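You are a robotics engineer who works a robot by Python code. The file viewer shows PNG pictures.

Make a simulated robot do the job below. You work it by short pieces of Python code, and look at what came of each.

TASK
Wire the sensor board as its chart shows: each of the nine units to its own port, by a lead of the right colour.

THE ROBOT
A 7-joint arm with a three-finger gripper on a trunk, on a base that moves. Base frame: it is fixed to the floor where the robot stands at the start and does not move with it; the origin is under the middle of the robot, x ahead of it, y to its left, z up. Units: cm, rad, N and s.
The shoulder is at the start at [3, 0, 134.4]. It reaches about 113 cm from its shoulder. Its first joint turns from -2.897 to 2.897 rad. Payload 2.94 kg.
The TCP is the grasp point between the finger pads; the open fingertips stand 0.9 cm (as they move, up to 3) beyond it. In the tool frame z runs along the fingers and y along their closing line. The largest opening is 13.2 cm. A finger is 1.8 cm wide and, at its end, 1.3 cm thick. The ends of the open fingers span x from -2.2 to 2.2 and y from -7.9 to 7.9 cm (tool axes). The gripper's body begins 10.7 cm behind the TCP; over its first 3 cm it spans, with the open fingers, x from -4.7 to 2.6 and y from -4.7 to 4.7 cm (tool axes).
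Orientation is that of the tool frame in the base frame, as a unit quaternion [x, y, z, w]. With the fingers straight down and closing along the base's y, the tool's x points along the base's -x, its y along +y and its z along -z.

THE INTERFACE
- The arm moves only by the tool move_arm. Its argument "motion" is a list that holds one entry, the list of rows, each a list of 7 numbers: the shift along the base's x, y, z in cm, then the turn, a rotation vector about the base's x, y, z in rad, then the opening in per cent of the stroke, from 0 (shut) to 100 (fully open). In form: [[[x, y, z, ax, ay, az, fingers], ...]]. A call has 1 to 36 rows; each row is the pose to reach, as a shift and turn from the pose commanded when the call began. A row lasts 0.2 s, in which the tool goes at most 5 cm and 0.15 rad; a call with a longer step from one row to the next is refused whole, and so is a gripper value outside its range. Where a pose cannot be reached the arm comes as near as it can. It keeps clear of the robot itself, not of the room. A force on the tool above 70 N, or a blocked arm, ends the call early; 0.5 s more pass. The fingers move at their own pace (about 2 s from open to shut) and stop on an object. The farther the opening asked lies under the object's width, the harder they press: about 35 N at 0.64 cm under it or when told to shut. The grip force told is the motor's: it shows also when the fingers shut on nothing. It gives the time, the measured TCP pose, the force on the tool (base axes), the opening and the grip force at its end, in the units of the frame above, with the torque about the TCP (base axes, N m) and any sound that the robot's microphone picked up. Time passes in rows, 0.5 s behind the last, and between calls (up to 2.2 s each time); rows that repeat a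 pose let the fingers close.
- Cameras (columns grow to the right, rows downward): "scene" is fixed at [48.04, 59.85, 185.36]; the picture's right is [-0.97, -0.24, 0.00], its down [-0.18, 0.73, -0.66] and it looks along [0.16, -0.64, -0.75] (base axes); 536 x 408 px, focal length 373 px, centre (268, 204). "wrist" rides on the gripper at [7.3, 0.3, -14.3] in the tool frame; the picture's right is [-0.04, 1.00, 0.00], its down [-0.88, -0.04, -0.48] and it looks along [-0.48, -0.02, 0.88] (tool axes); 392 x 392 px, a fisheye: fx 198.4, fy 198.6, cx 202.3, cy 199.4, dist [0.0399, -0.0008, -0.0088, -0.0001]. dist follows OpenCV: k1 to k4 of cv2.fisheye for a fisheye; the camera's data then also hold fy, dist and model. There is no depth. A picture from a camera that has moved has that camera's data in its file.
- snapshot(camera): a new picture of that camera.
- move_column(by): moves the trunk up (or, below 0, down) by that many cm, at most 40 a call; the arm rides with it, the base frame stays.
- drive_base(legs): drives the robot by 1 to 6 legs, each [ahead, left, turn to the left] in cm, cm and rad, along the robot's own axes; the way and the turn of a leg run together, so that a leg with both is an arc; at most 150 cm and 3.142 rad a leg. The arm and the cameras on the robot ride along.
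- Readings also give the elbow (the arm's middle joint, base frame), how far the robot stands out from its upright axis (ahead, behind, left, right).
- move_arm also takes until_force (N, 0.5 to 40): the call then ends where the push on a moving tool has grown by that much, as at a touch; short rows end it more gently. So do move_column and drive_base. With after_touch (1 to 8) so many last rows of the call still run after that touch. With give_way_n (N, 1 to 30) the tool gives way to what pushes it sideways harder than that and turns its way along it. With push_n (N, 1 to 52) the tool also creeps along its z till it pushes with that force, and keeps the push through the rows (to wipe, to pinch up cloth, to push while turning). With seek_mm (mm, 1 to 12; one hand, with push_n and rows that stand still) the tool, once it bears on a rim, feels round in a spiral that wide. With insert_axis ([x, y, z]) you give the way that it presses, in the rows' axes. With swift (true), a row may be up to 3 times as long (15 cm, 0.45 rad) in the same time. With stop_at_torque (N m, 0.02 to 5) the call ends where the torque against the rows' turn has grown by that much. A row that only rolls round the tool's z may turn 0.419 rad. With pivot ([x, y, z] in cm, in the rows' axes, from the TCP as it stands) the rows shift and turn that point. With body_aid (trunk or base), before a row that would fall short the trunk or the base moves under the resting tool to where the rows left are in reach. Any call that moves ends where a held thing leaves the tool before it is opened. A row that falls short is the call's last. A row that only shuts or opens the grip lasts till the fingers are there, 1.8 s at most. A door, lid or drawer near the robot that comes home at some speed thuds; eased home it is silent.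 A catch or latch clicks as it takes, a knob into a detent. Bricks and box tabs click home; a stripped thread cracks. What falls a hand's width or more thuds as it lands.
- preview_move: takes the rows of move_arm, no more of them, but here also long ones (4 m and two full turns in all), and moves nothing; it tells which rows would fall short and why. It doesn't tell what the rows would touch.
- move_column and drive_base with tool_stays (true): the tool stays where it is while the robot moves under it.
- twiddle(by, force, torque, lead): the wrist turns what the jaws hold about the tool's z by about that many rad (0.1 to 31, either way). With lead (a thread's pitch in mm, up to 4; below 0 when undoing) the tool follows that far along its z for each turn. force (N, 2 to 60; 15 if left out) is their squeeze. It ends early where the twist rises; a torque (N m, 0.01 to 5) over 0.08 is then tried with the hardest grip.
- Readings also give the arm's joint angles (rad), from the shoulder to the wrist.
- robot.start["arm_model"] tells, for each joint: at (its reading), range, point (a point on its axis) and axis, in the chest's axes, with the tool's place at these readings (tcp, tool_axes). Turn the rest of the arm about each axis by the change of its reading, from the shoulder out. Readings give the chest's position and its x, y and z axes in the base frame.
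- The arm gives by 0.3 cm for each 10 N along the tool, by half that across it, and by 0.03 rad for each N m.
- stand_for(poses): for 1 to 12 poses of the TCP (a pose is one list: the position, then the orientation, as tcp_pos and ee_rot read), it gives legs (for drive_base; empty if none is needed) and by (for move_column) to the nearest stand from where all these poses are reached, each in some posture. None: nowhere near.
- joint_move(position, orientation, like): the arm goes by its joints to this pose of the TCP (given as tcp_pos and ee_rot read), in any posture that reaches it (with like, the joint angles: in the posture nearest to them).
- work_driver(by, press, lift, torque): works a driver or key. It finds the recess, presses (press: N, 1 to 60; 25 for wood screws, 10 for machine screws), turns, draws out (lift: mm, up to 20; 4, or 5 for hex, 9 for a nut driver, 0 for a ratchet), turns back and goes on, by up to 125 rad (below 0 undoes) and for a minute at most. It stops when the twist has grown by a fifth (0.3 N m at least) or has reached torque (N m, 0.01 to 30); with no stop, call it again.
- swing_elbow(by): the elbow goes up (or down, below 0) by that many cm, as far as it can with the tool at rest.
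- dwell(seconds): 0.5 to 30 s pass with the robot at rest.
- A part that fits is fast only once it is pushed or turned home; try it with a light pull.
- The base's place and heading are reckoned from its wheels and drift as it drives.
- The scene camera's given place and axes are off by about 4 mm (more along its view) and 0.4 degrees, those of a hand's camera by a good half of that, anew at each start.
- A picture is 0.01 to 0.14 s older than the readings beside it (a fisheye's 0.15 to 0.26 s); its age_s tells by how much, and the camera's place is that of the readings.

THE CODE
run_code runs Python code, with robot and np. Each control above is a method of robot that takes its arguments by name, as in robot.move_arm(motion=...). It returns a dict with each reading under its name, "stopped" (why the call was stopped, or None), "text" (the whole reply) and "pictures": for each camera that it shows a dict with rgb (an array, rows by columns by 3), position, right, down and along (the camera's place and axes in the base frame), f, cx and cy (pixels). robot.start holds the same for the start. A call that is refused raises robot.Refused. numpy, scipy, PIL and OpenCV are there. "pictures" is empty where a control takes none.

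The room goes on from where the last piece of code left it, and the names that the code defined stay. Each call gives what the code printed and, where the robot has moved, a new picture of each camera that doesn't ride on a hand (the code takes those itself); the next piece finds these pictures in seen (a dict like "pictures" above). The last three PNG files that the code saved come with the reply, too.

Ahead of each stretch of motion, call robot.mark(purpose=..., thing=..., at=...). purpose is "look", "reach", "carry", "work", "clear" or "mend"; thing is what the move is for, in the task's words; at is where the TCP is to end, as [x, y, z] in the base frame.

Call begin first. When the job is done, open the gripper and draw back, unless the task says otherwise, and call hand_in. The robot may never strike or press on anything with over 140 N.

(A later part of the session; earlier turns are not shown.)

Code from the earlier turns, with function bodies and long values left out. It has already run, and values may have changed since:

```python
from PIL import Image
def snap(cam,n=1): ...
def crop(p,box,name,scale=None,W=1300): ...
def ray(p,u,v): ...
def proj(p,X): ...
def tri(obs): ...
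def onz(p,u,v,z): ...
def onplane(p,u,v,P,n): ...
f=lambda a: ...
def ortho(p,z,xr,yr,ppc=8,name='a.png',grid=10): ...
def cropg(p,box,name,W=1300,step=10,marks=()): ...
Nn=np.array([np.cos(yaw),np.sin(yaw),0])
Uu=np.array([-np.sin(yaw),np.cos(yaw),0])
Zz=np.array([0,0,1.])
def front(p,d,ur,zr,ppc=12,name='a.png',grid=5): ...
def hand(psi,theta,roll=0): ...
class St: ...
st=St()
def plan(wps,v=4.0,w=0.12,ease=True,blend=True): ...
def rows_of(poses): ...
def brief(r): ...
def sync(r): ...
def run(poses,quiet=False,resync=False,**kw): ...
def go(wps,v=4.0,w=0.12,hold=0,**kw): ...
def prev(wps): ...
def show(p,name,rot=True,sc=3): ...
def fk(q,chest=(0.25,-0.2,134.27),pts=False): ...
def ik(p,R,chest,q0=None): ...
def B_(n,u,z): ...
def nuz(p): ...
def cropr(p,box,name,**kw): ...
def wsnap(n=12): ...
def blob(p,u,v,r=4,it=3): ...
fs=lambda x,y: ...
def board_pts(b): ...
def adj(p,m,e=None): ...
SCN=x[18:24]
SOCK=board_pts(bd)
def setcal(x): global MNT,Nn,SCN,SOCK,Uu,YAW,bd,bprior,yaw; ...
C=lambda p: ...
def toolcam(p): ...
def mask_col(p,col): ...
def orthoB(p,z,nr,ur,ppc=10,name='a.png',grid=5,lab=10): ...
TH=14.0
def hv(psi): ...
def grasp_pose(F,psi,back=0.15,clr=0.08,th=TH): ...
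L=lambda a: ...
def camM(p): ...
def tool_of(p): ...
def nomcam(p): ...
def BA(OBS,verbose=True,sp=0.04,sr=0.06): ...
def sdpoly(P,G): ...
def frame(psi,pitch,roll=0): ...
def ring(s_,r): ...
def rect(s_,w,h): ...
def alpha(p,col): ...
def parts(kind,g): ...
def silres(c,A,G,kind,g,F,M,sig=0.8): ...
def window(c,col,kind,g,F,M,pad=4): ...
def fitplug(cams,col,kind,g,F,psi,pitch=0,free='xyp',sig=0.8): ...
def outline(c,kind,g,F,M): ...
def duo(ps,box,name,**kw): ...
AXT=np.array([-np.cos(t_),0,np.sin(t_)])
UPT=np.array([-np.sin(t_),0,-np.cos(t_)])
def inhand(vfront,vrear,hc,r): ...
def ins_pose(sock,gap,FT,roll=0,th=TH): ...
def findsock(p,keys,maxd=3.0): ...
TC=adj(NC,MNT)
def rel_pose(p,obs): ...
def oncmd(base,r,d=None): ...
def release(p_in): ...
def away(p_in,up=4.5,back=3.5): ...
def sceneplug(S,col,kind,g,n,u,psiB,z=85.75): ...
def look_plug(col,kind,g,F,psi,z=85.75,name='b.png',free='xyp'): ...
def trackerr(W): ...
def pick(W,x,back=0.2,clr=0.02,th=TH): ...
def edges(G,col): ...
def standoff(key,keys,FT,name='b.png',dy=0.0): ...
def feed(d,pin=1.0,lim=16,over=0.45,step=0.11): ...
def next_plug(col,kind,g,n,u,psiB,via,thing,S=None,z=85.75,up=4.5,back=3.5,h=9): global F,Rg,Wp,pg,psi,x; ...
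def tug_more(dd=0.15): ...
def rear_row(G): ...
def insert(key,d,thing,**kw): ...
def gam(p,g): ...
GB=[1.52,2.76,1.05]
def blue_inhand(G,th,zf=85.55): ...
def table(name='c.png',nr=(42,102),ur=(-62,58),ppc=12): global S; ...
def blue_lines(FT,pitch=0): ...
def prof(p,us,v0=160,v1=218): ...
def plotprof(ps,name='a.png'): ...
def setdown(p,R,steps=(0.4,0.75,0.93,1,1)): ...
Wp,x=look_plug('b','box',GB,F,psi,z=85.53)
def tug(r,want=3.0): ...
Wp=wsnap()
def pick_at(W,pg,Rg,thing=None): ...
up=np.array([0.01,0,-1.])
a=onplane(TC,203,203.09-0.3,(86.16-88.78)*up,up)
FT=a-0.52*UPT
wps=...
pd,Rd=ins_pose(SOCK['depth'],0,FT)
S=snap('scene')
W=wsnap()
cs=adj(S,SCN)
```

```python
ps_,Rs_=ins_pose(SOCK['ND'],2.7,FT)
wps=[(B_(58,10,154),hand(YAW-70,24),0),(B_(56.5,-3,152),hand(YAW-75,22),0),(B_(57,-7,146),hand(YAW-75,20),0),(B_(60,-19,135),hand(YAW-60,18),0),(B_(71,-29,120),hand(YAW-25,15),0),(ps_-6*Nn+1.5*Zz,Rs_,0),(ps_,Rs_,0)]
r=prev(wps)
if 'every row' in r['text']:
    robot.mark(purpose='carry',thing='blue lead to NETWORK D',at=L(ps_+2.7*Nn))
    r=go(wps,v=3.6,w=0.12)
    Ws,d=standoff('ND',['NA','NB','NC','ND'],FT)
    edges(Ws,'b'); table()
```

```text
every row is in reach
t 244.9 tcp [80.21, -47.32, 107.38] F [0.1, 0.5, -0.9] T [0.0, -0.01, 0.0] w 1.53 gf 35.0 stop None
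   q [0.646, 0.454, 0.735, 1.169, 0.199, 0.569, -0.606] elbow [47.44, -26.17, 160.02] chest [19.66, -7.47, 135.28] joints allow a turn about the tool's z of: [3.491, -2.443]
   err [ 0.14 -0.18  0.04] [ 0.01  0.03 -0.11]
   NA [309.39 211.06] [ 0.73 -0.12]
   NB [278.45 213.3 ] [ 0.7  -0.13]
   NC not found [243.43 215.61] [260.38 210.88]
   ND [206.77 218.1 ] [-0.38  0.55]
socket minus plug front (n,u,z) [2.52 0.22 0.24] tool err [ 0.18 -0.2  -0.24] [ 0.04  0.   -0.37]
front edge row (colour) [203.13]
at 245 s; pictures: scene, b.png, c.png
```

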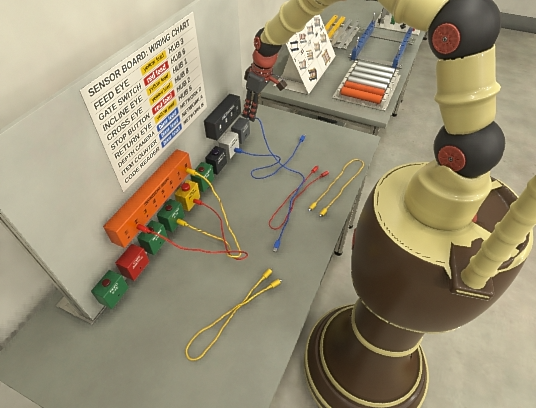

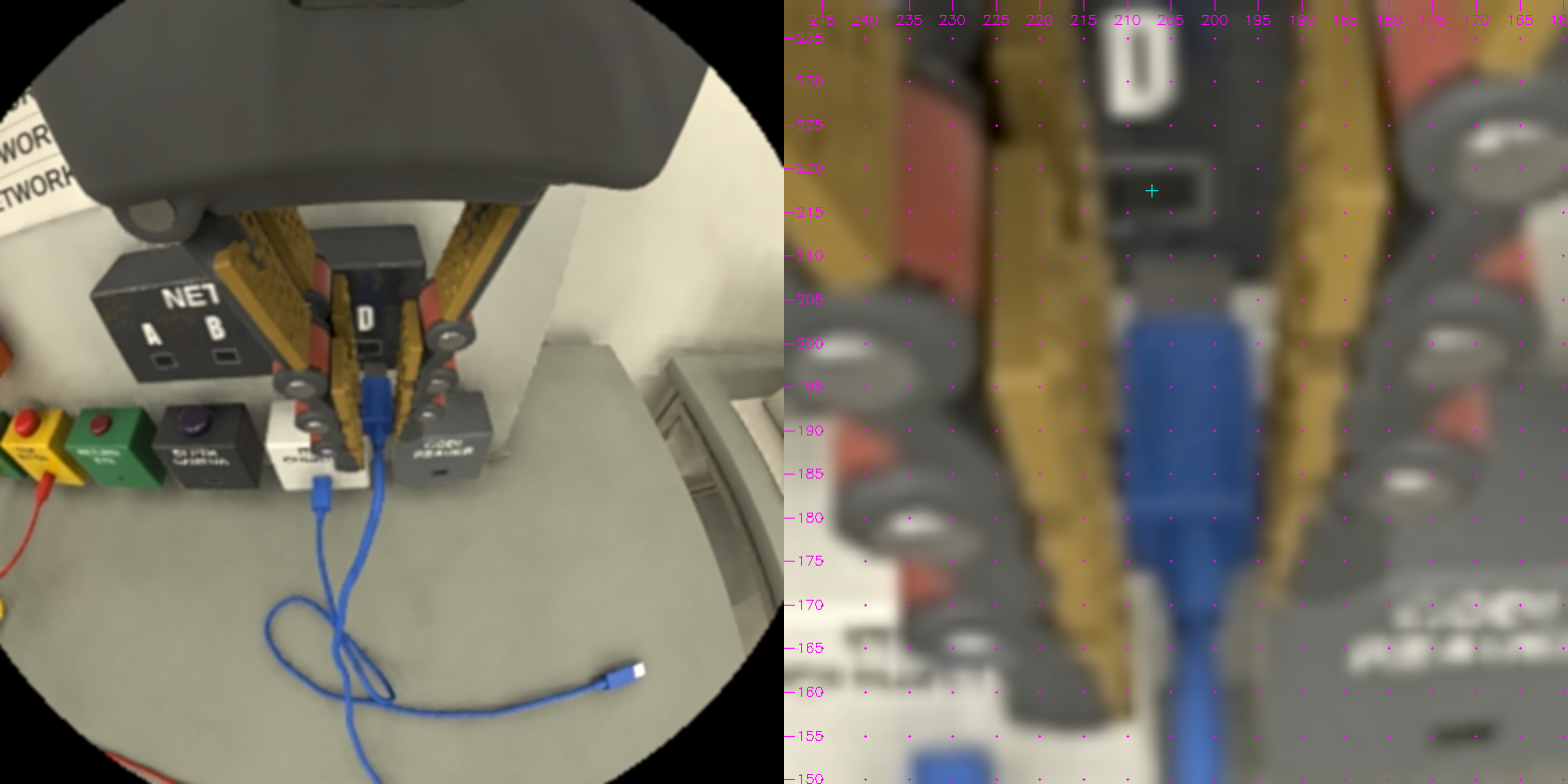

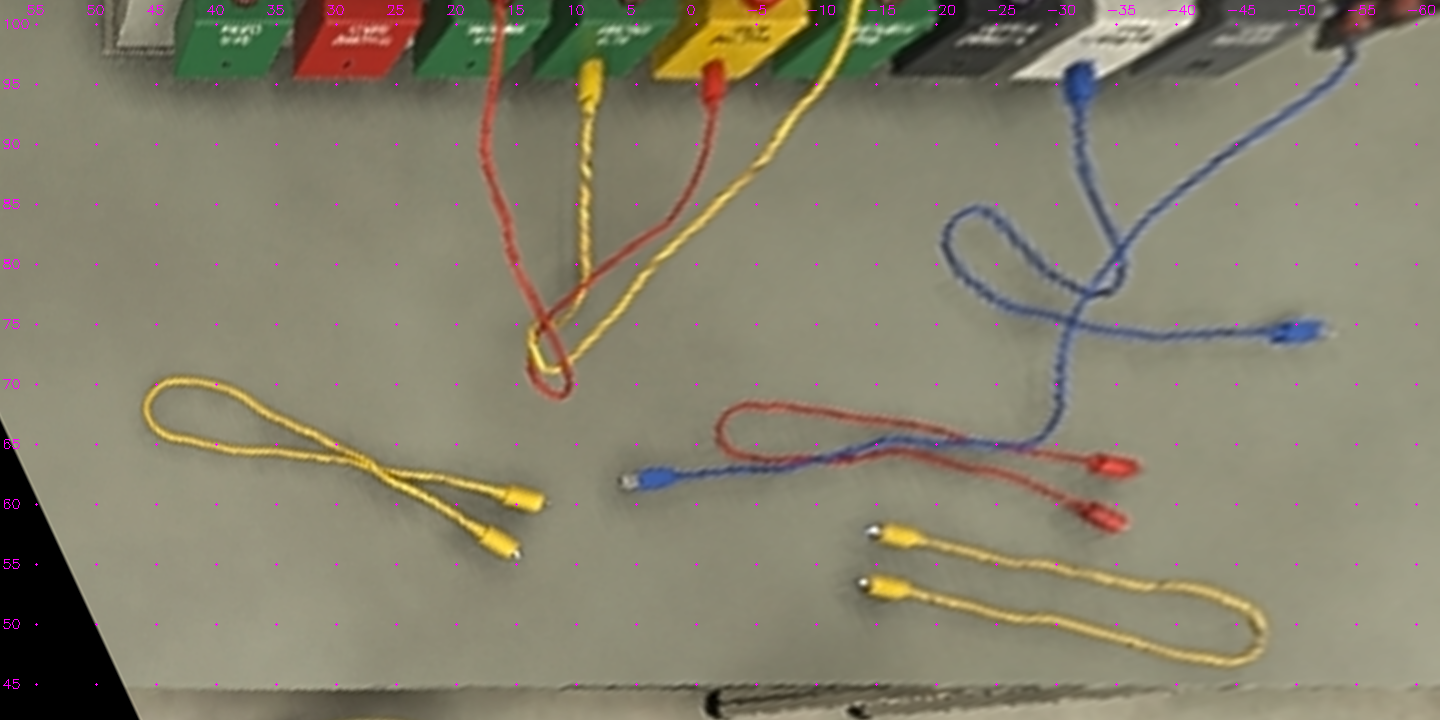

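```python
g=Ws['rgb'].astype(float).mean(2)
print(np.arange(196,216)); print(g[216:220,196:216].mean(0).round(0))
print(np.arange(210,226)); print(g[210:226,204:209].mean(1).round(0))
print(np.arange(270,288)); print(g[212:215,270:288].mean(0).round(0))
print(np.arange(206,221)); print(g[206:221,277:281].mean(1).round(0))
c=C(Ws)
for k in ['NB','ND']:
    print(k,proj(c,SOCK[k]+np.array([0.7*Uu,-0.7*Uu,0.45*Zz,-0.45*Zz])).round(2))
for obs in ([o for o in Ws['obs'] if o[1]!='ND'],):
    tp,tR=rel_pose(Ws,obs); print(nuz(SOCK['ND']-(tp+tR.apply(FT))))
```

```text
[196 197 198 199 200 201 202 203 204 205 206 207 208 209 210 211 212 213 214 215]
[36. 37. 39. 40. 47. 58. 45. 31. 26. 26. 26. 28. 29. 29. 27. 24. 29. 49. 68. 67.]
[210 211 212 213 214 215 216 217 218 219 220 221 222 223 224 225]
[48. 36. 33. 38. 45. 41. 28. 25. 26. 29. 47. 64. 46. 34. 32. 33.]
[270 271 272 273 274 275 276 277 278 279 280 281 282 283 284 285 286 287]
[53. 56. 66. 68. 46. 34. 35. 34. 33. 33. 33. 34. 37. 51. 68. 61. 52. 51.]
[206 207 208 209 210 211 212 213 214 215 216 217 218 219 220]
[52. 52. 51. 60. 78. 63. 39. 32. 29. 45. 77. 74. 55. 50. 51.]
NB [[283.43 213.04]
 [271.96 213.82]
 [278.85 216.35]
 [276.67 210.6 ]]
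ND [[213.56 217.23]
 [200.75 217.86]
 [207.29 220.64]
 [207.01 214.55]]
[2.62 0.32 0.1 ]
at 245 s; pictures: none, as the robot has not moved
```

```python
obs=[o for o in Ws['obs'] if o[1]!='ND']+[(Ws,'ND',np.array([207.45,217.65]))]*2
tp,tR=rel_pose(Ws,obs); d=SOCK['ND']-(tp+tR.apply(FT)); print(nuz(d))
ok=insert('ND',d,'blue plug into NETWORK D',pin=1.25,lim=18,over=0.5)
```

```text
[2.58 0.28 0.15]
t 248.2 tcp [81.52, -47.04, 107.33] F [-5.9, 0.4, -0.6] T [0.01, 0.18, 0.01] w 1.53 gf 35.1 stop stopped in row 13: the force on the tool changed by as much as was asked; the commanded pose now lies on the row's line, as far along as the tool got
   q [0.627, 0.492, 0.709, 1.133, 0.175, 0.602, -0.565] elbow [48.5, -26.31, 159.57] chest [19.41, -7.45, 135.36] joints allow a turn about the tool's z of: [3.491, -2.443] | stopped in row 13: the force on the tool changed by as much as was asked; the commanded pose now lies on the row's line, as far along as the tool got
   err [-1.63  0.28 -0.24] [ 0.41  0.69 -0.07]
offset from home (n,u,z) [-1.18 -0.04 -0.24] F nuz [-5.87 -0.76 -0.6 ]
snap False holds False
at 248 s; pictures: scene, a.png
```

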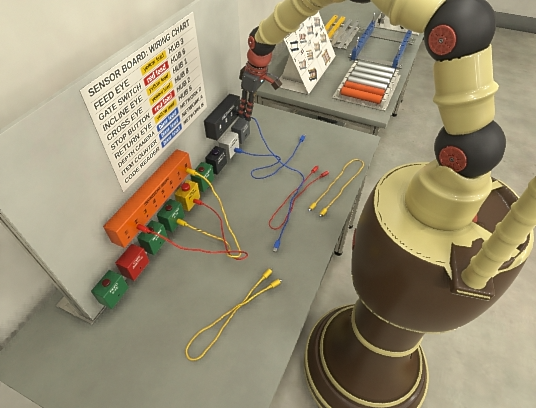

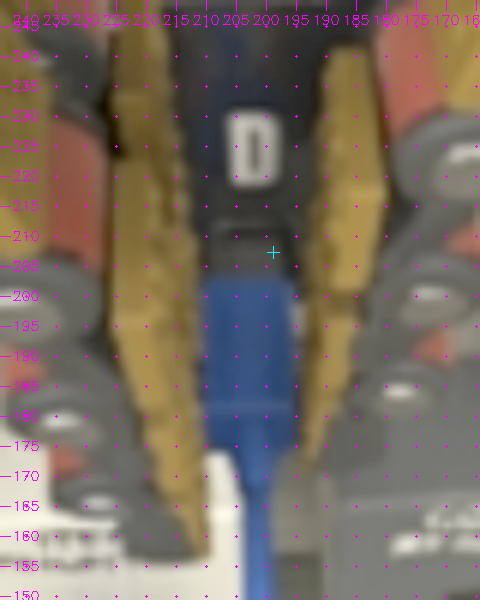

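```python
Wg=wsnap(); o=findsock(Wg,['NA','NB']); tp,tR=rel_pose(Wg,o)
print('socket - plug front',nuz(SOCK['ND']-(tp+tR.apply(FT))),'tool err',nuz(tp-st.p),np.rad2deg((tR*st.R.inv()).as_rotvec()), 'reading',nuz(Wg['tcp']-st.p),nuz(tool_of(Wg)[0]-st.p))
print('cmd - full',nuz(st.p-st.full))
a=cropr(Wg,(188,192,220,224),None,W=784,step=2,gamma=0.55); b=cropr(Ws,(188,194,220,226),None,W=784,step=2,gamma=0.55)
Image.fromarray(np.hstack([a,b])).save('b.png')
g=Wg['rgb'].astype(float).mean(2)
np.set_printoptions(linewidth=200)
print('   ',np.arange(192,214))
for v in range(216,200,-1): print(v,g[v,192:214].round(0).astype(int))
print(st.log[-1])
```

```text
NA not found [305.7 201.4] [308.02 203.39]
   NB [275.44 204.98] [2.32 1.62]
socket - plug front [ 1.26 -0.34  0.08] tool err [ 0.08 -0.07 -0.27] [ 0.26  0.83 -0.18] reading [-0.   -0.04 -0.24] [ 0.15  0.14 -0.1 ]
cmd - full [-1.18 -0.    0.  ]
    [192 193 194 195 196 197 198 199 200 201 202 203 204 205 206 207 208 209 210 211 212 213]
216 [44 34 30 30 29 30 30 28 27 28 28 28 29 30 31 30 31 29 26 24 30 51]
215 [52 40 30 29 28 28 28 27 27 27 28 28 29 29 29 30 30 29 27 26 31 51]
214 [52 42 31 30 31 29 27 27 27 28 28 28 28 28 29 30 30 29 27 26 30 47]
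213 [48 40 32 35 34 28 26 28 29 32 34 34 33 33 36 39 37 30 26 26 28 42]
212 [47 39 35 36 29 23 24 28 32 35 38 39 38 40 44 49 46 36 27 23 27 44]
211 [50 40 34 34 24 19 21 22 24 24 25 25 24 25 30 38 41 36 26 24 34 53]
210 [53 40 33 32 22 18 23 27 28 27 28 28 27 26 27 32 35 34 27 30 50 66]
209 [59 46 36 31 20 18 28 36 37 38 38 39 39 37 35 34 36 34 27 35 62 75]
208 [63 54 41 31 20 20 32 41 43 45 46 46 45 43 40 39 39 37 28 36 64 77]
207 [63 54 41 29 21 23 37 45 47 49 49 49 49 47 43 42 42 37 29 33 59 76]
206 [63 52 37 25 21 28 39 46 47 48 49 48 48 45 42 42 41 36 28 32 55 71]
205 [63 48 33 22 19 27 41 48 48 48 49 49 48 45 43 43 42 37 31 38 58 68]
204 [60 47 33 22 22 31 44 52 53 53 53 52 51 49 47 46 45 41 37 44 60 68]
203 [55 45 37 28 32 42 52 57 58 58 57 58 56 56 54 52 51 48 44 46 59 68]
202 [49 42 36 38 50 55 58 60 60 61 61 61 60 60 59 58 57 56 51 49 59 67]
201 [49 40 35 43 63 63 61 61 62 63 62 63 62 61 60 60 59 57 57 58 64 68]
time_s: 248.2
tcp_pos: [81.52, -47.04, 107.33]
ee_rot: [0.098, 0.989, -0.009, 0.115]
force: [-5.9, 0.4, -0.6]
torque: [0.01, 0.18, 0.01]
gripper_width: 1.53
gripper_force: 35.1
joint angles: [0.627, 0.492, 0.709, 1.133, 0.175, 0.602, -0.565]
elbow: [48.5, -26.31, 159.57]
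joints allow a turn about the tool's z of: [3.491, -2.443]
trunk travel left (down, up): [-41.8, 12.2]
robot x, y, heading: [19.31, -7.16, -0.002]
stands out: [65.7, 30.0, 27.0, 45.4]
chest position: [19.41, -7.45, 135.36]
chest axes: [[1.0, -0.0005, -0.0037], [0.0005, 1.0, 0.0021], [0.0037, -0.0021, 1.0]]
stopped in row 13: the force on the tool changed by as much as was asked; the commanded pose now lies on the row's line, as far along as the tool got
at 248 s; pictures: b.png
```

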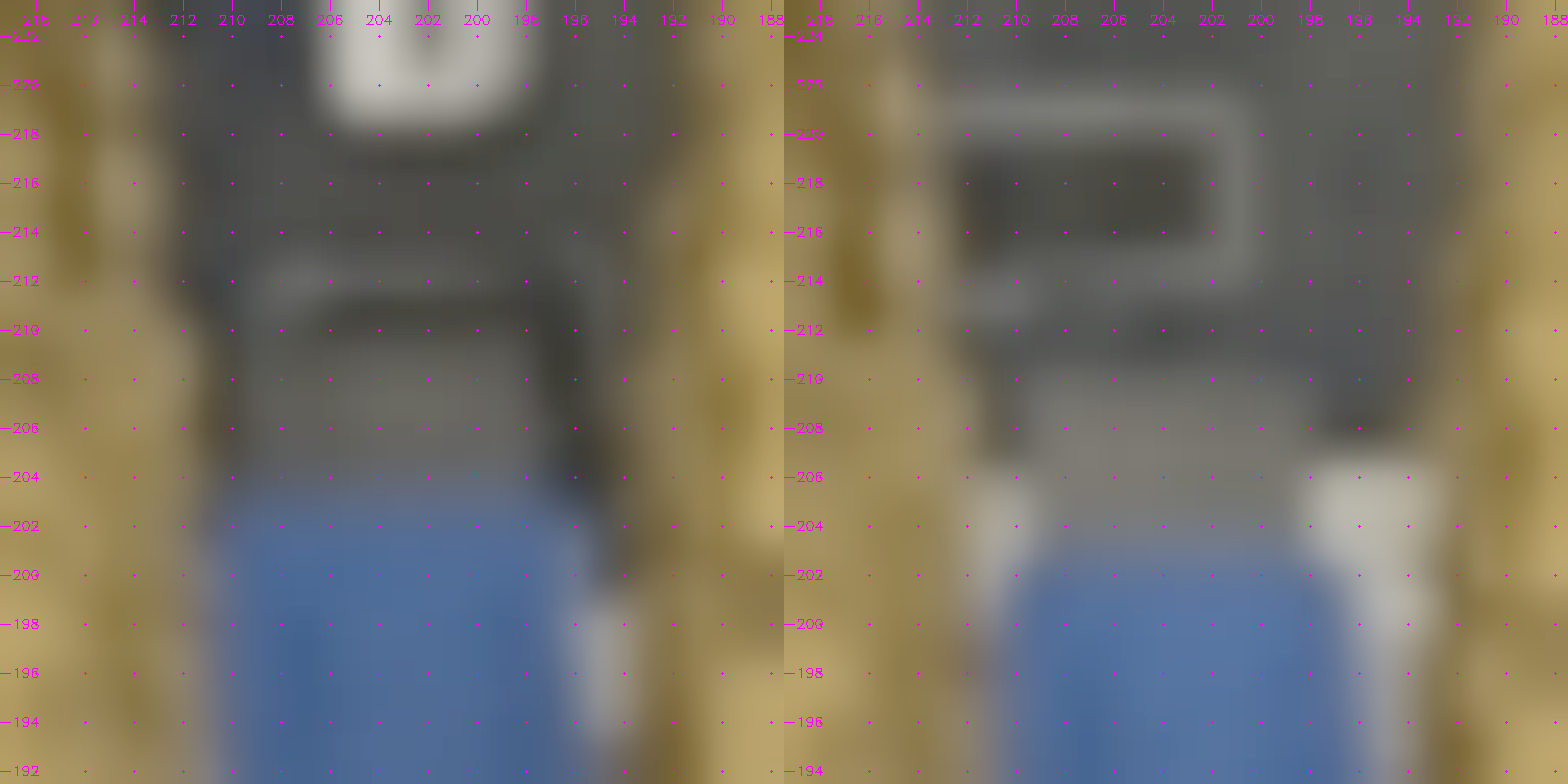

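```python
d=1.22*Nn+(-0.18-0.14)*Uu+(0.2-0.08)*Zz
ok=insert('ND',d,'blue plug into NETWORK D',pin=1.25,lim=18,over=0.5)
```

```text
t 252.4 tcp [82.8, -47.6, 107.48] F [-14.2, -0.5, 0.3] T [-0.06, 0.28, -0.08] w 1.53 gf 34.7 stop None
   q [0.621, 0.525, 0.688, 1.098, 0.169, 0.62, -0.552] elbow [49.46, -26.52, 158.55] chest [19.2, -7.46, 135.19] joints allow a turn about the tool's z of: [3.491, -2.443] | heard: snap
   err [-0.35 -0.09 -0.29] [ 0.17  0.36 -0.22]
offset from home (n,u,z) [ 0.14 -0.16 -0.29] F nuz [-13.83  -3.25   0.3 ]
pull force (n,u,z) [ 0.38 -0.96 -2.91] moved [-0.03 -0.01 -0.04] []
snap True holds False
at 253 s; pictures: scene, a.png
```

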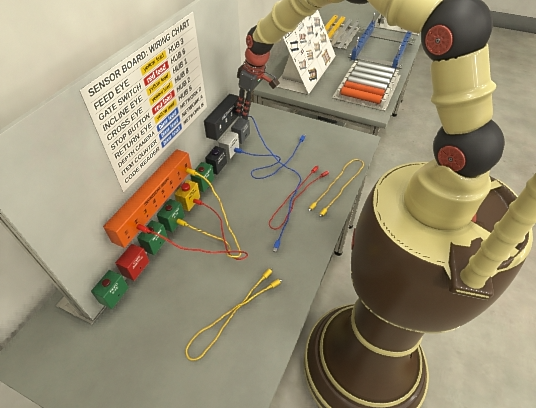

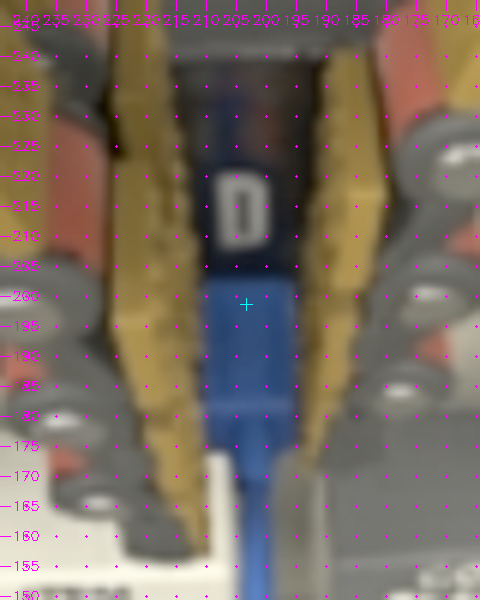

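```python
ok=tug_more(0.15); print(ok)
S=snap('scene')
F,psi=sceneplug(S,'b','box',GB,62,4.7,95,85.53); print(nuz(F),psi-YAW)
```

```text
pull force (n,u,z) [ 8.68 -0.26 -6.02] moved [-0.01 -0.   -0.01] []
True
scene fit [62.04  4.61 85.53] 95.27470866703764 0.094
[62.04  4.61 85.53] 95.27470866703764
at 254 s; pictures: scene
```

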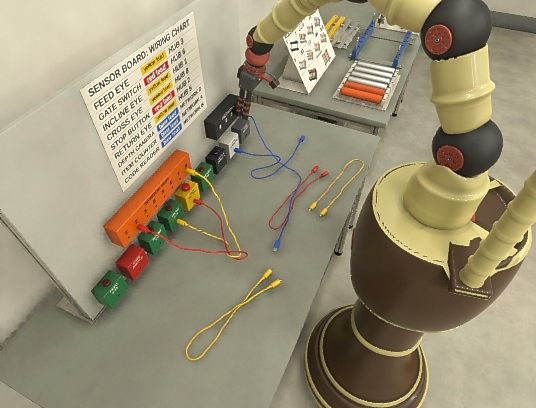

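```python
st.home=st.p+0.15*Nn-0.08*Zz
robot.mark(purpose='clear',thing='blue plug in NETWORK D',at=L(st.home+4.5*Zz-3.5*Nn))
release(st.home)
next_plug('b','box',GB,62,4.7,95,[(77,-20,112,30),(65,-3,102,80)],'other plug of the blue lead (for DEPTH CAMERA)',S=S,z=85.53,h=8)
```

```text
scene fit [62.04  4.61 85.53] 95.27470866703764 0.094
every row is in reach
t 259.7 tcp [61.45, -10.62, 96.27] F [-0.3, -0.1, -0.8] T [0.01, 0.0, 0.01] w 2.67 gf 0.0 stop None
   q [0.258, -0.019, 1.302, 1.522, 0.609, 0.443, -2.29] elbow [43.55, -12.72, 160.24] chest [19.44, -6.99, 135.37] joints allow a turn about the tool's z of: [5.934, -0.873]
   err [ 0.02 -0.06 -0.08] [ 0.32  0.08 -0.17]
wrist fit [62.07  5.04 85.53] heading 95.4 pitch 0.0 [1.52 2.76 1.05] rms 0.091 moved [0.03 0.43 0.  ]
at 260 s; pictures: scene, b.png
```

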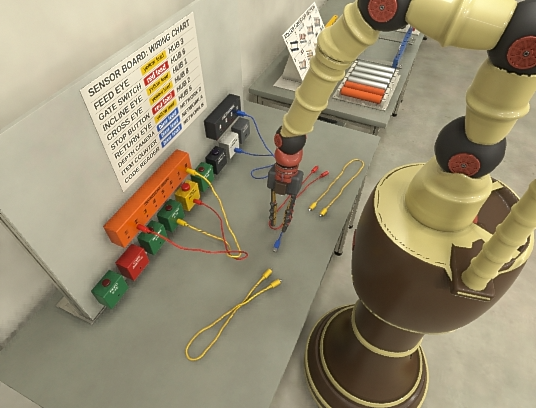

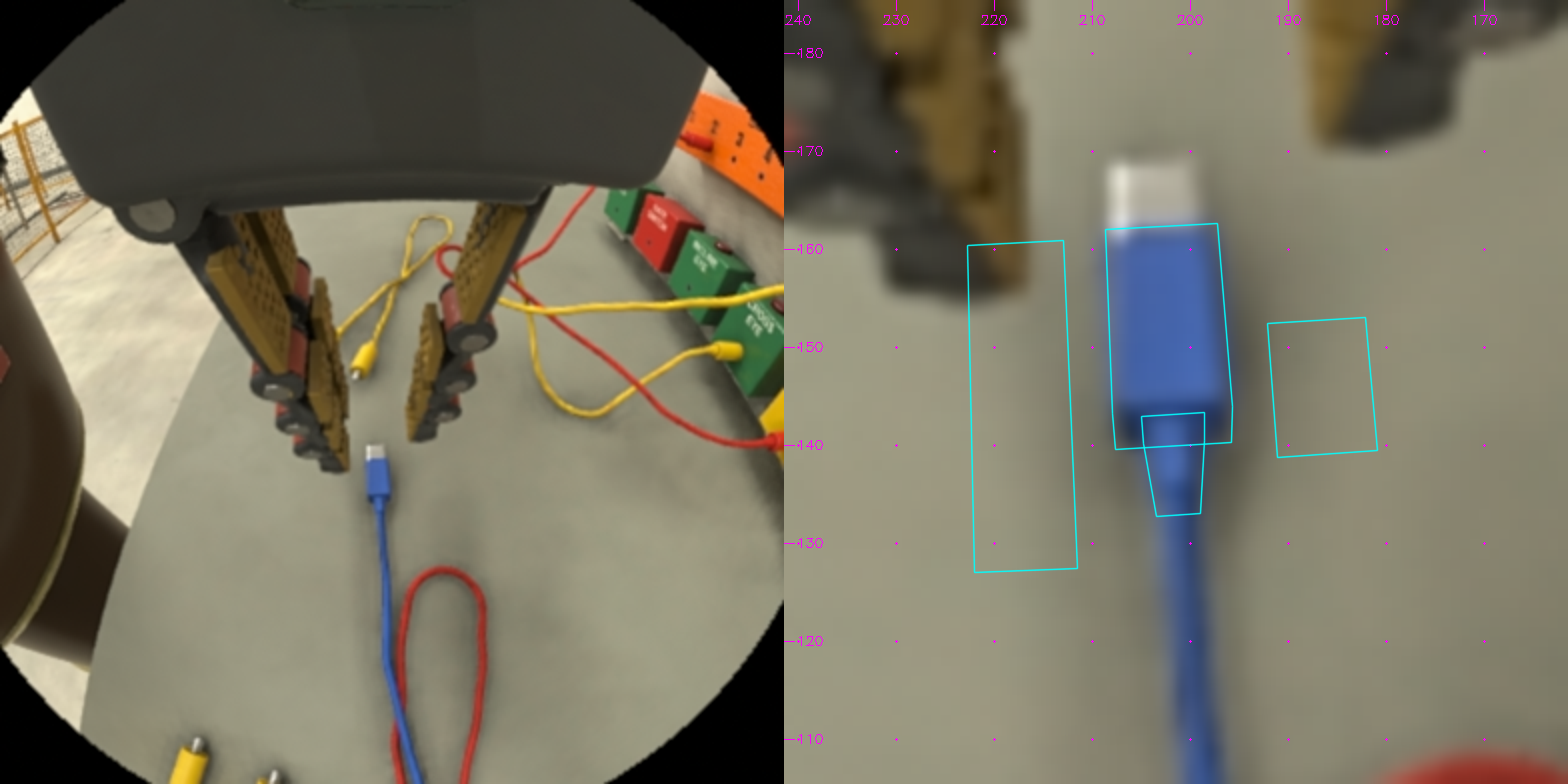

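```python
xx,e=fitplug([C(Wp)],'b','box',GB,x[:3],x[3],pitch=0,free='xypt'); print(nuz(xx[:3]),xx[3]-YAW,xx[4],e)
if abs(xx[4])<3.5:
    G=pick(Wp,x,back=0.2,clr=0.02,th=TH)
    FT=blue_inhand(G,TH,zf=85.53)
    a=cropr(G,(170,155,235,220),None,W=784,step=5,lines=blue_lines(FT),gamma=0.8); b=cropr(G,(170,155,235,220),None,W=784,step=5,gamma=0.8)
    Image.fromarray(np.hstack([a,b])).save('b.png'); plotprof([G])
```

```text
[62.08  4.97 85.53] 95.33753857651405 -6.546215978154192 0.08915162149240792
at 260 s; pictures: none, as the robot has not moved
```

```python
c=C(Wp)
def brows(c,F,psi,pit):
    M=frame(psi,pit); return proj(c,F+np.array([[0,0,.525],[-2.76,0,.525],[-2.76,0,-.525],[1.2,0,0.335]])@M.T)[:,1]
for pit in (0,-3,-6,-9):
    x2,e=fitplug([c],'b','box',GB,x[:3],x[3],pitch=pit,free='xyp'); print(pit,nuz(x2[:3]),round(e,4),brows(c,x2[:3],x2[3],pit).round(1))
g=Wp['rgb'].astype(float)
for v in range(172,135,-1):
    cc=203.3+(v-162)*0.06; i=int(round(cc)); print(v,g[v,i-1:i+2].mean(0).round(0),(0.5*(g[v,i-4]+g[v,i+4])).round(0))
```

```text
0 [62.07  5.04 85.53] 0.0908 [162.4 143.6 140.  169.1]
-3 [62.07  5.01 85.53] 0.0897 [162.3 144.1 140.1 168.7]
-6 [62.07  4.97 85.53] 0.0891 [162.3 144.7 140.2 168.3]
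-9 [62.08  4.96 85.53] 0.0892 [162.3 145.4 140.5 168. ]
172 [135. 133. 112.] [140. 138. 116.]
171 [131. 129. 109.] [138. 135. 114.]
170 [131. 128. 110.] [140. 136. 117.]
169 [149. 145. 128.] [152. 150. 132.]
168 [179. 175. 160.] [172. 168. 152.]
167 [184. 179. 163.] [176. 174. 157.]
166 [178. 174. 158.] [174. 172. 155.]
165 [174. 170. 155.] [174. 170. 156.]
164 [172. 169. 161.] [173. 172. 164.]
163 [158. 161. 170.] [166. 170. 175.]
162 [109. 123. 157.] [136. 146. 172.]
161 [ 76. 100. 156.] [100. 118. 161.]
160 [ 72. 100. 166.] [ 80. 102. 156.]
159 [ 71. 101. 170.] [ 76. 100. 158.]
158 [ 70. 100. 169.] [ 76. 101. 160.]
157 [ 70. 100. 169.] [ 76. 102. 160.]
156 [ 69.  99. 168.] [ 76. 102. 162.]
155 [ 70. 100. 168.] [ 77. 103. 162.]
154 [ 69. 100. 168.] [ 77. 103. 163.]
153 [ 69. 100. 169.] [ 76. 104. 164.]
152 [ 69. 100. 169.] [ 76. 104. 164.]
151 [ 68. 100. 170.] [ 76. 103. 164.]
150 [ 68. 100. 170.] [ 75. 103. 164.]
149 [ 68. 100. 170.] [ 76. 104. 165.]
148 [ 69. 101. 173.] [ 70.  98. 162.]
147 [ 69. 102. 172.] [ 70.  99. 163.]
146 [ 70. 101. 170.] [ 72. 100. 161.]
145 [ 63.  93. 158.] [ 66.  91. 147.]
144 [ 46.  75. 136.] [ 48.  69. 116.]
143 [ 50.  79. 139.] [38. 56. 93.]
142 [ 62.  92. 155.] [39. 53. 82.]
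141 [ 66.  97. 161.] [47. 58. 80.]
140 [ 68.  99. 163.] [64. 72. 86.]
139 [ 71. 102. 167.] [78. 83. 90.]
138 [ 73. 103. 166.] [84. 86. 88.]
137 [ 70.  99. 159.] [86. 88. 86.]
136 [ 61.  88. 144.] [88. 90. 86.]
at 260 s; pictures: none, as the robot has not moved
```

```python
x2,e=fitplug([c],'b','box',GB,x[:3],x[3],pitch=-2,free='xyp')
G=pick(Wp,x2,back=0.22,clr=0.02,th=TH-2)
FT=blue_inhand(G,TH-2,zf=85.53)
a=cropr(G,(170,155,235,220),None,W=784,step=5,lines=blue_lines(FT),gamma=0.8); b=cropr(G,(170,155,235,220),None,W=784,step=5,gamma=0.8)
Image.fromarray(np.hstack([a,b])).save('b.png'); plotprof([G])
```

```text
t 263.2 tcp [61.59, -10.11, 88.26] F [-1.3, -0.8, 1.9] T [-0.03, 0.05, -0.01] w 1.48 gf 35.8 stop None
   q [0.216, 0.15, 1.401, 1.346, 0.665, 0.337, -2.323] elbow [47.17, -12.75, 153.67] chest [19.45, -6.99, 135.37] mean force: [-1.02, 0.19, 3.16] | joints allow a turn about the tool's z of: [6.283, -0.873]
   err [ 0.13  0.   -0.12] [-0.28  0.33 -0.27]
tcp z 88.23965853361847 wanted [ 61.56 -10.11  88.31]
front edge row (colour) [204.67]
front centre [-2.57  0.    3.33] s 3.3024434676997427 h -2.612867451165459
at 263 s; pictures: scene, b.png, a.png
```

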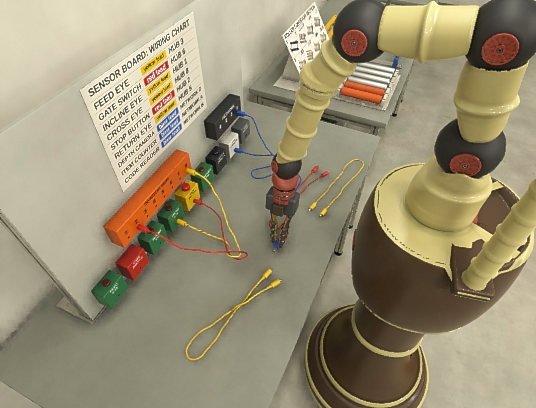

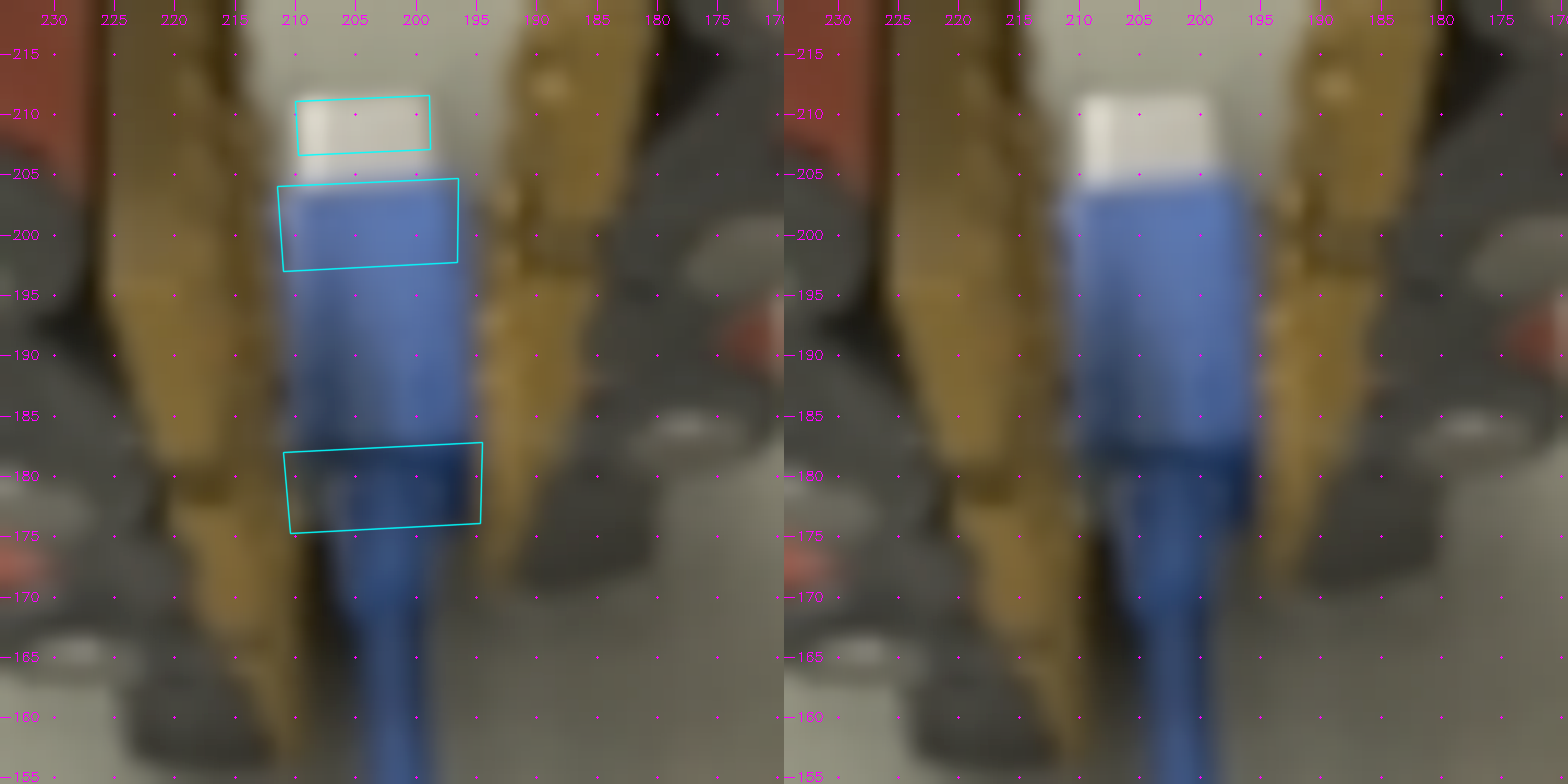

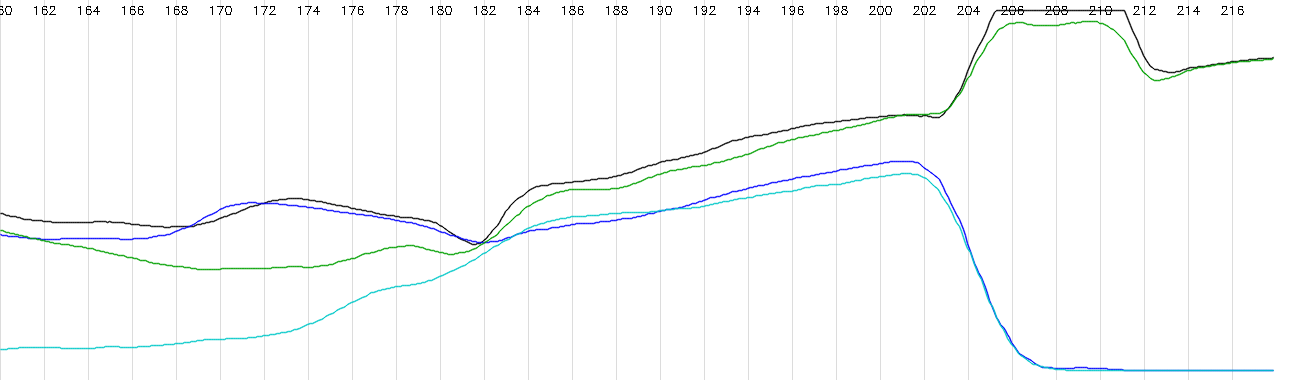

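```python
ps_,Rs_=ins_pose(SOCK['depth'],2.7,FT)
wps=[(st.p+[0,0,7],hand(YAW+92,14),0),(B_(66,-4,108),hand(YAW+65,14),0),(B_(76,-13,110),hand(YAW+25,14),0),(ps_-4*Nn+4*Zz,Rs_,0),(ps_,Rs_,0)]
r=prev(wps)
if 'every row' in r['text']:
    robot.mark(purpose='carry',thing='blue lead to DEPTH CAMERA',at=L(ps_+2.7*Nn))
    r=go(wps,v=4.0,w=0.13)
    Ws,d=standoff('depth',['ret','depth'],FT)
    edges(Ws,'b'); table()
    cropr(Ws,(188,198,220,230),'a.png',W=784,step=2,gamma=0.55,marks=[proj(C(Ws),SOCK['depth'])])
```

```text
every row is in reach
t 268.1 tcp [82.51, -33.67, 93.34] F [0.1, 0.6, -0.5] T [-0.01, -0.02, 0.01] w 1.48 gf 34.3 stop None
   q [0.438, 0.606, 0.777, 1.25, 0.225, 0.269, -0.452] elbow [53.96, -22.3, 153.96] chest [19.61, -7.25, 135.28] joints allow a turn about the tool's z of: [3.491, -2.618]
   err [ 0.12 -0.16 -0.16] [-0.04 -0.32 -0.01]
   ret [290.13 213.24] [1.59 0.57]
   depth [206.82 219.31] [1.27 1.89]
socket minus plug front (n,u,z) [2.45 0.2  0.27] tool err [ 0.25 -0.18 -0.28] [-0.04 -0.12 -0.31]
front edge row (colour) [204.58]
at 268 s; pictures: scene, b.png, c.png, a.png
```

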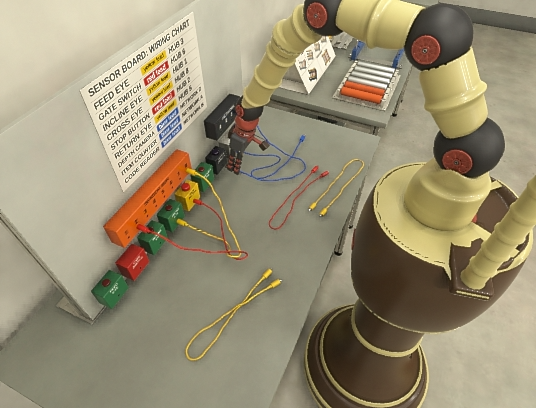

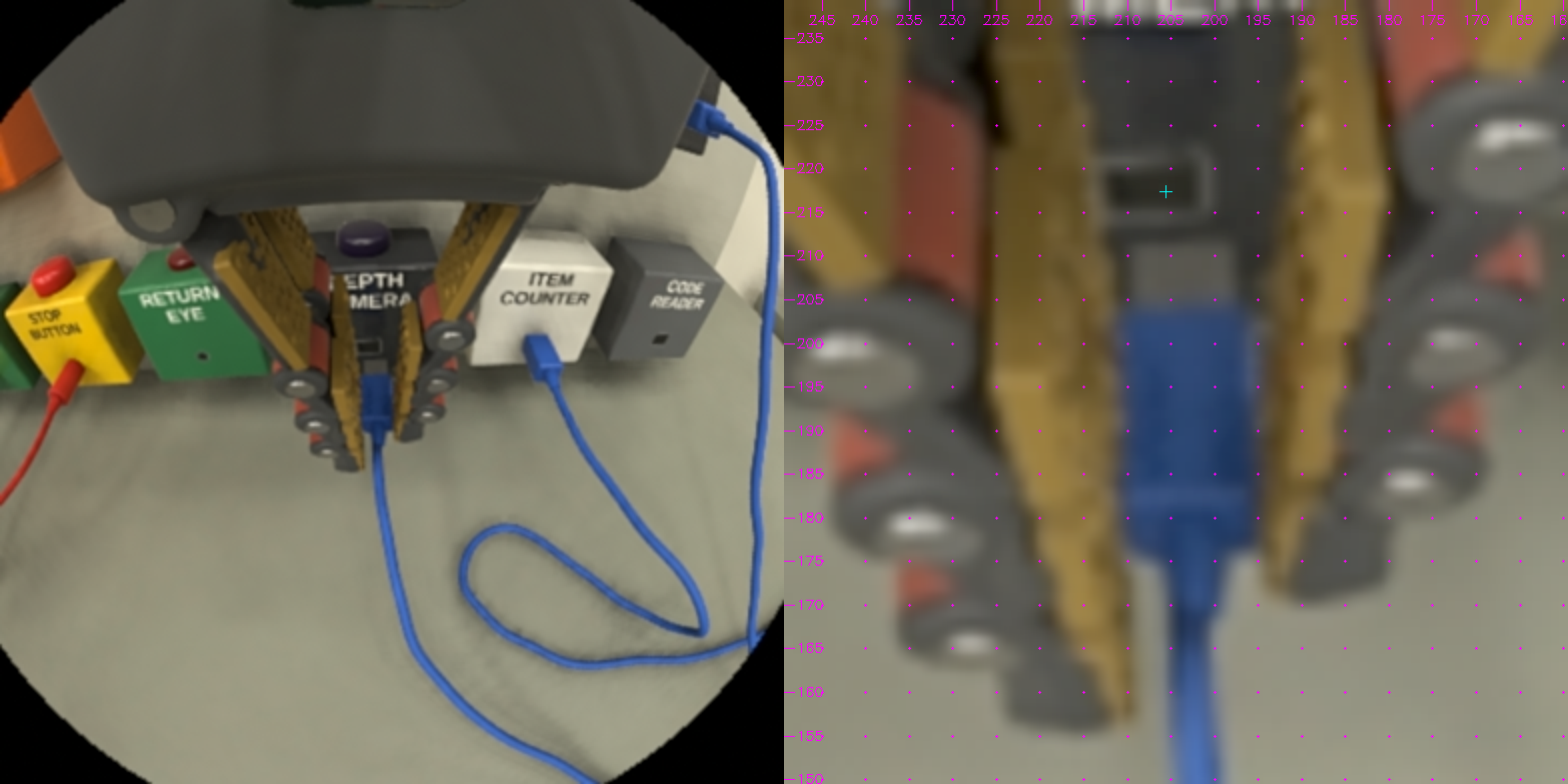

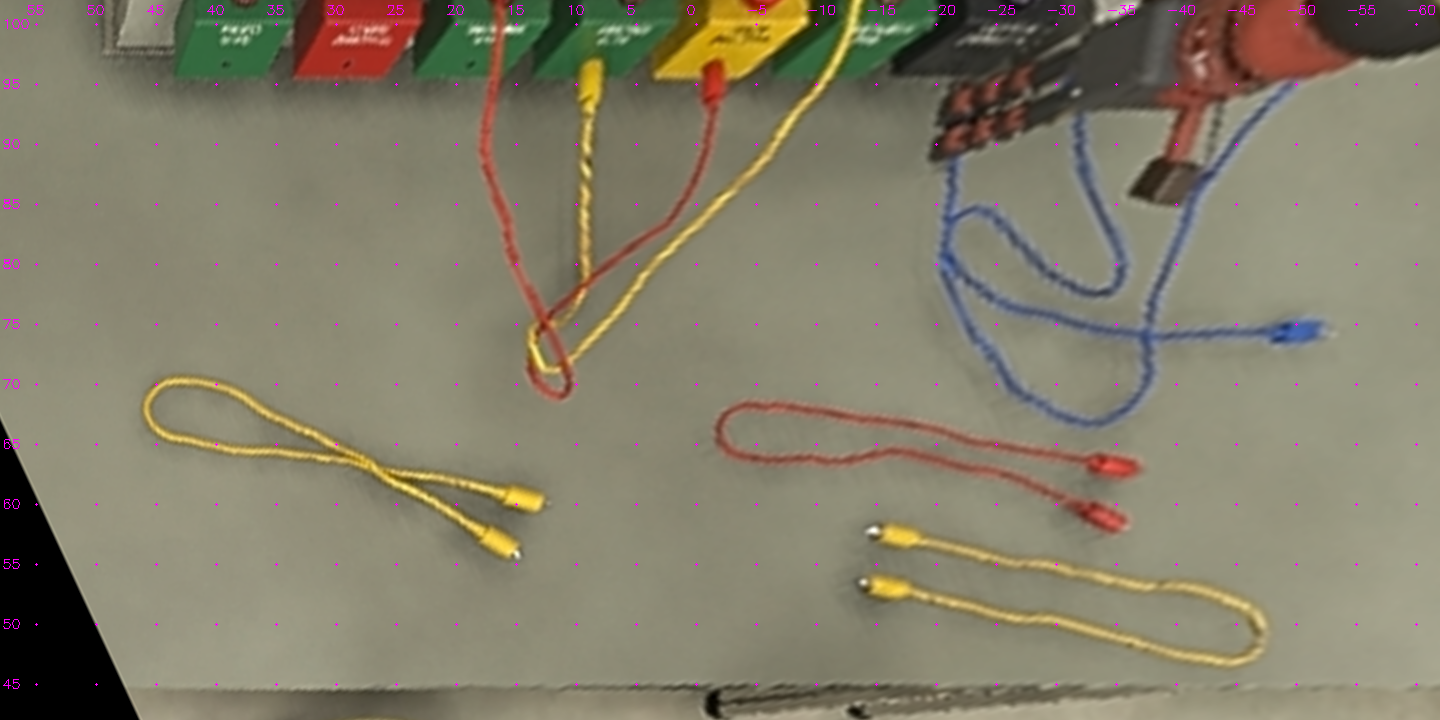

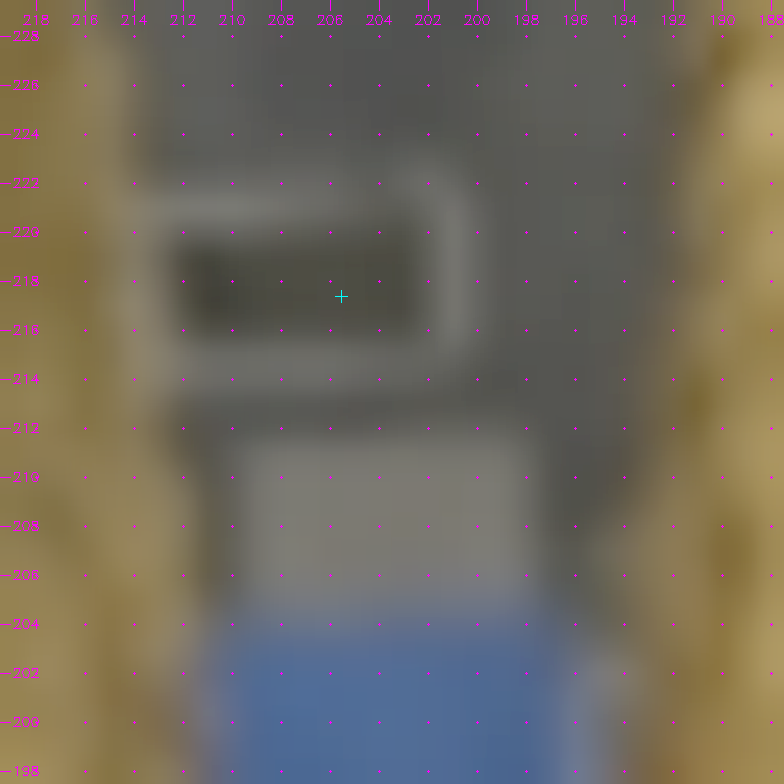

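```python
obs=[o for o in Ws['obs'] if o[1]!='depth']+findsock(Ws,['code'])+[(Ws,'depth',np.array([207.35,217.75]))]*2
tp,tR=rel_pose(Ws,obs); d=SOCK['depth']-(tp+tR.apply(FT)); print(nuz(d))
def near(key,d,thing,pin=1.25,gap=0.3,bias=(0,0.0,0.12)):
    dn,du,dz=nuz(d)+np.array(bias); p0=st.p.copy(); p1=p0+(dn-pin-gap)*Nn+du*Uu+dz*Zz
    robot.mark(purpose='work',thing=thing,at=L(p1+(pin+gap)*Nn))
    run([(p0+(p1-p0)*k,st.R,0) for k in (0.45,0.85,1)],quiet=True)
    return wsnap()
def rimlines(FT,gap,du=0,dz=0,w=1.4,h=0.9):
    M=np.array([AXT,[0,1,0],UPT]); return [proj(TC,FT+(rect(gap,w,h)[[0,1,3,2,0]]+[0,du,dz])@M)]
Wn=near('depth',d,'blue plug into DEPTH CAMERA')
a=cropr(Wn,(188,194,220,226),None,W=784,step=2,gamma=0.55); b=cropr(Wn,(188,194,220,226),None,W=784,step=2,gamma=0.55,lines=rimlines(FT,1.55)+blue_lines(FT)[2:])
Image.fromarray(np.hstack([a,b])).save('b.png')
```

```text
code [ 61.39 221.74] [0.67 0.61]
[2.42 0.26 0.17]
at 269 s; pictures: scene, b.png
```

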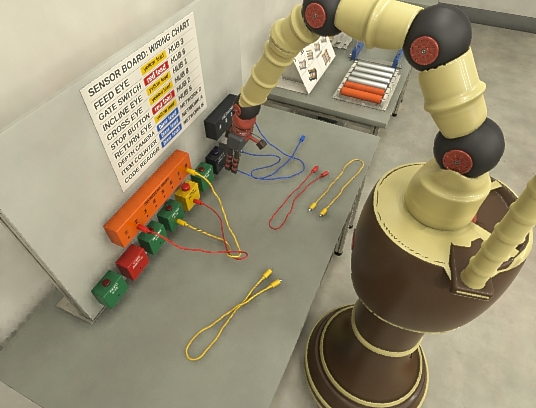

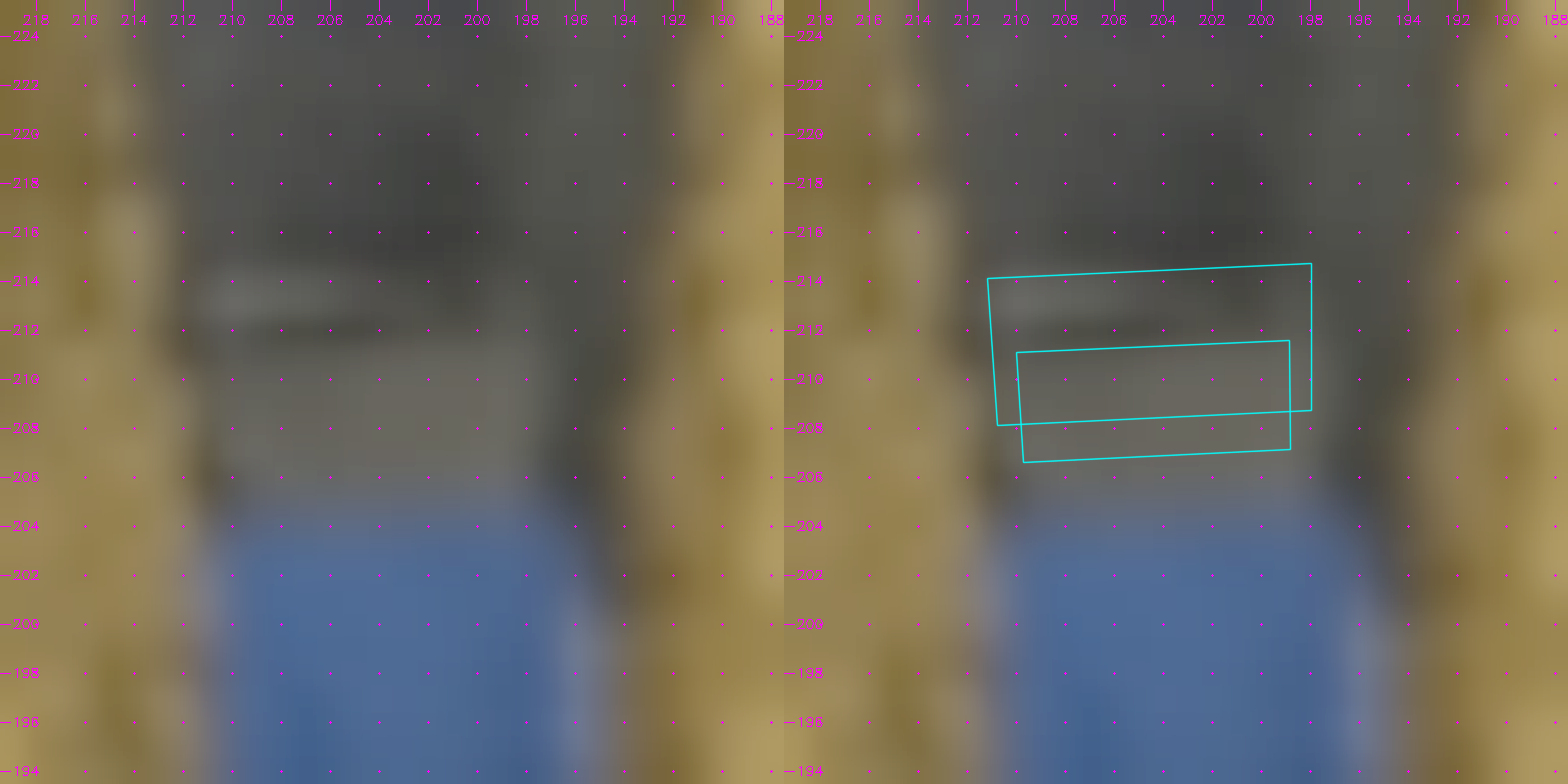

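```python
o=findsock(Wn,['ret','code']); tp,tR=rel_pose(Wn,o); d2=SOCK['depth']-(tp+tR.apply(FT)); print(nuz(d2),'tool err',nuz(tp-st.p),'reading',nuz(Wn['tcp']-st.p),nuz(tool_of(Wn)[0]-st.p), 'before',nuz(Ws['tcp']-ps_),nuz(tool_of(Ws)[0]-ps_)); brief(st.last)
```

```text
ret [288.53 206.07] [0.21 0.23]
   code [ 58.28 215.57] [0.35 0.14]
[ 1.62 -0.05 -0.19] tool err [ 0.2  -0.19 -0.11] reading [ 0.18 -0.13 -0.01] [ 0.24 -0.16 -0.11] before [ 0.15 -0.13 -0.16] [ 0.27 -0.07 -0.1 ]
t 269.2 tcp [83.44, -33.59, 93.78] F [0.5, 0.3, -0.4] T [0.01, -0.03, 0.02] w 1.48 gf 34.7 stop None
   q [0.429, 0.616, 0.761, 1.241, 0.208, 0.283, -0.426] elbow [54.23, -21.91, 153.79] chest [19.62, -7.26, 135.28] joints allow a turn about the tool's z of: [3.491, -2.618]
at 269 s; pictures: none, as the robot has not moved
```

```python
d=1.58*Nn+(0.04-0.14)*Uu+(-0.1-0.08)*Zz
ok=insert('depth',d,'blue plug into DEPTH CAMERA',pin=1.25,lim=18,over=0.4)
```

```text
t 273.4 tcp [84.85, -33.83, 93.52] F [-10.5, 0.8, 2.0] T [0.0, 0.21, -0.07] w 1.48 gf 34.8 stop None
   q [0.422, 0.665, 0.726, 1.197, 0.171, 0.323, -0.38] elbow [55.32, -22.25, 153.01] chest [19.41, -7.32, 135.25] joints allow a turn about the tool's z of: [3.316, -2.618]
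   err [-0.35 -0.07 -0.17] [ 0.27  0.35 -0.09]
offset from home (n,u,z) [ 0.03 -0.13 -0.17] F nuz [-10.46  -1.26   2.  ]
snap False holds False
at 273 s; pictures: scene, a.png
```

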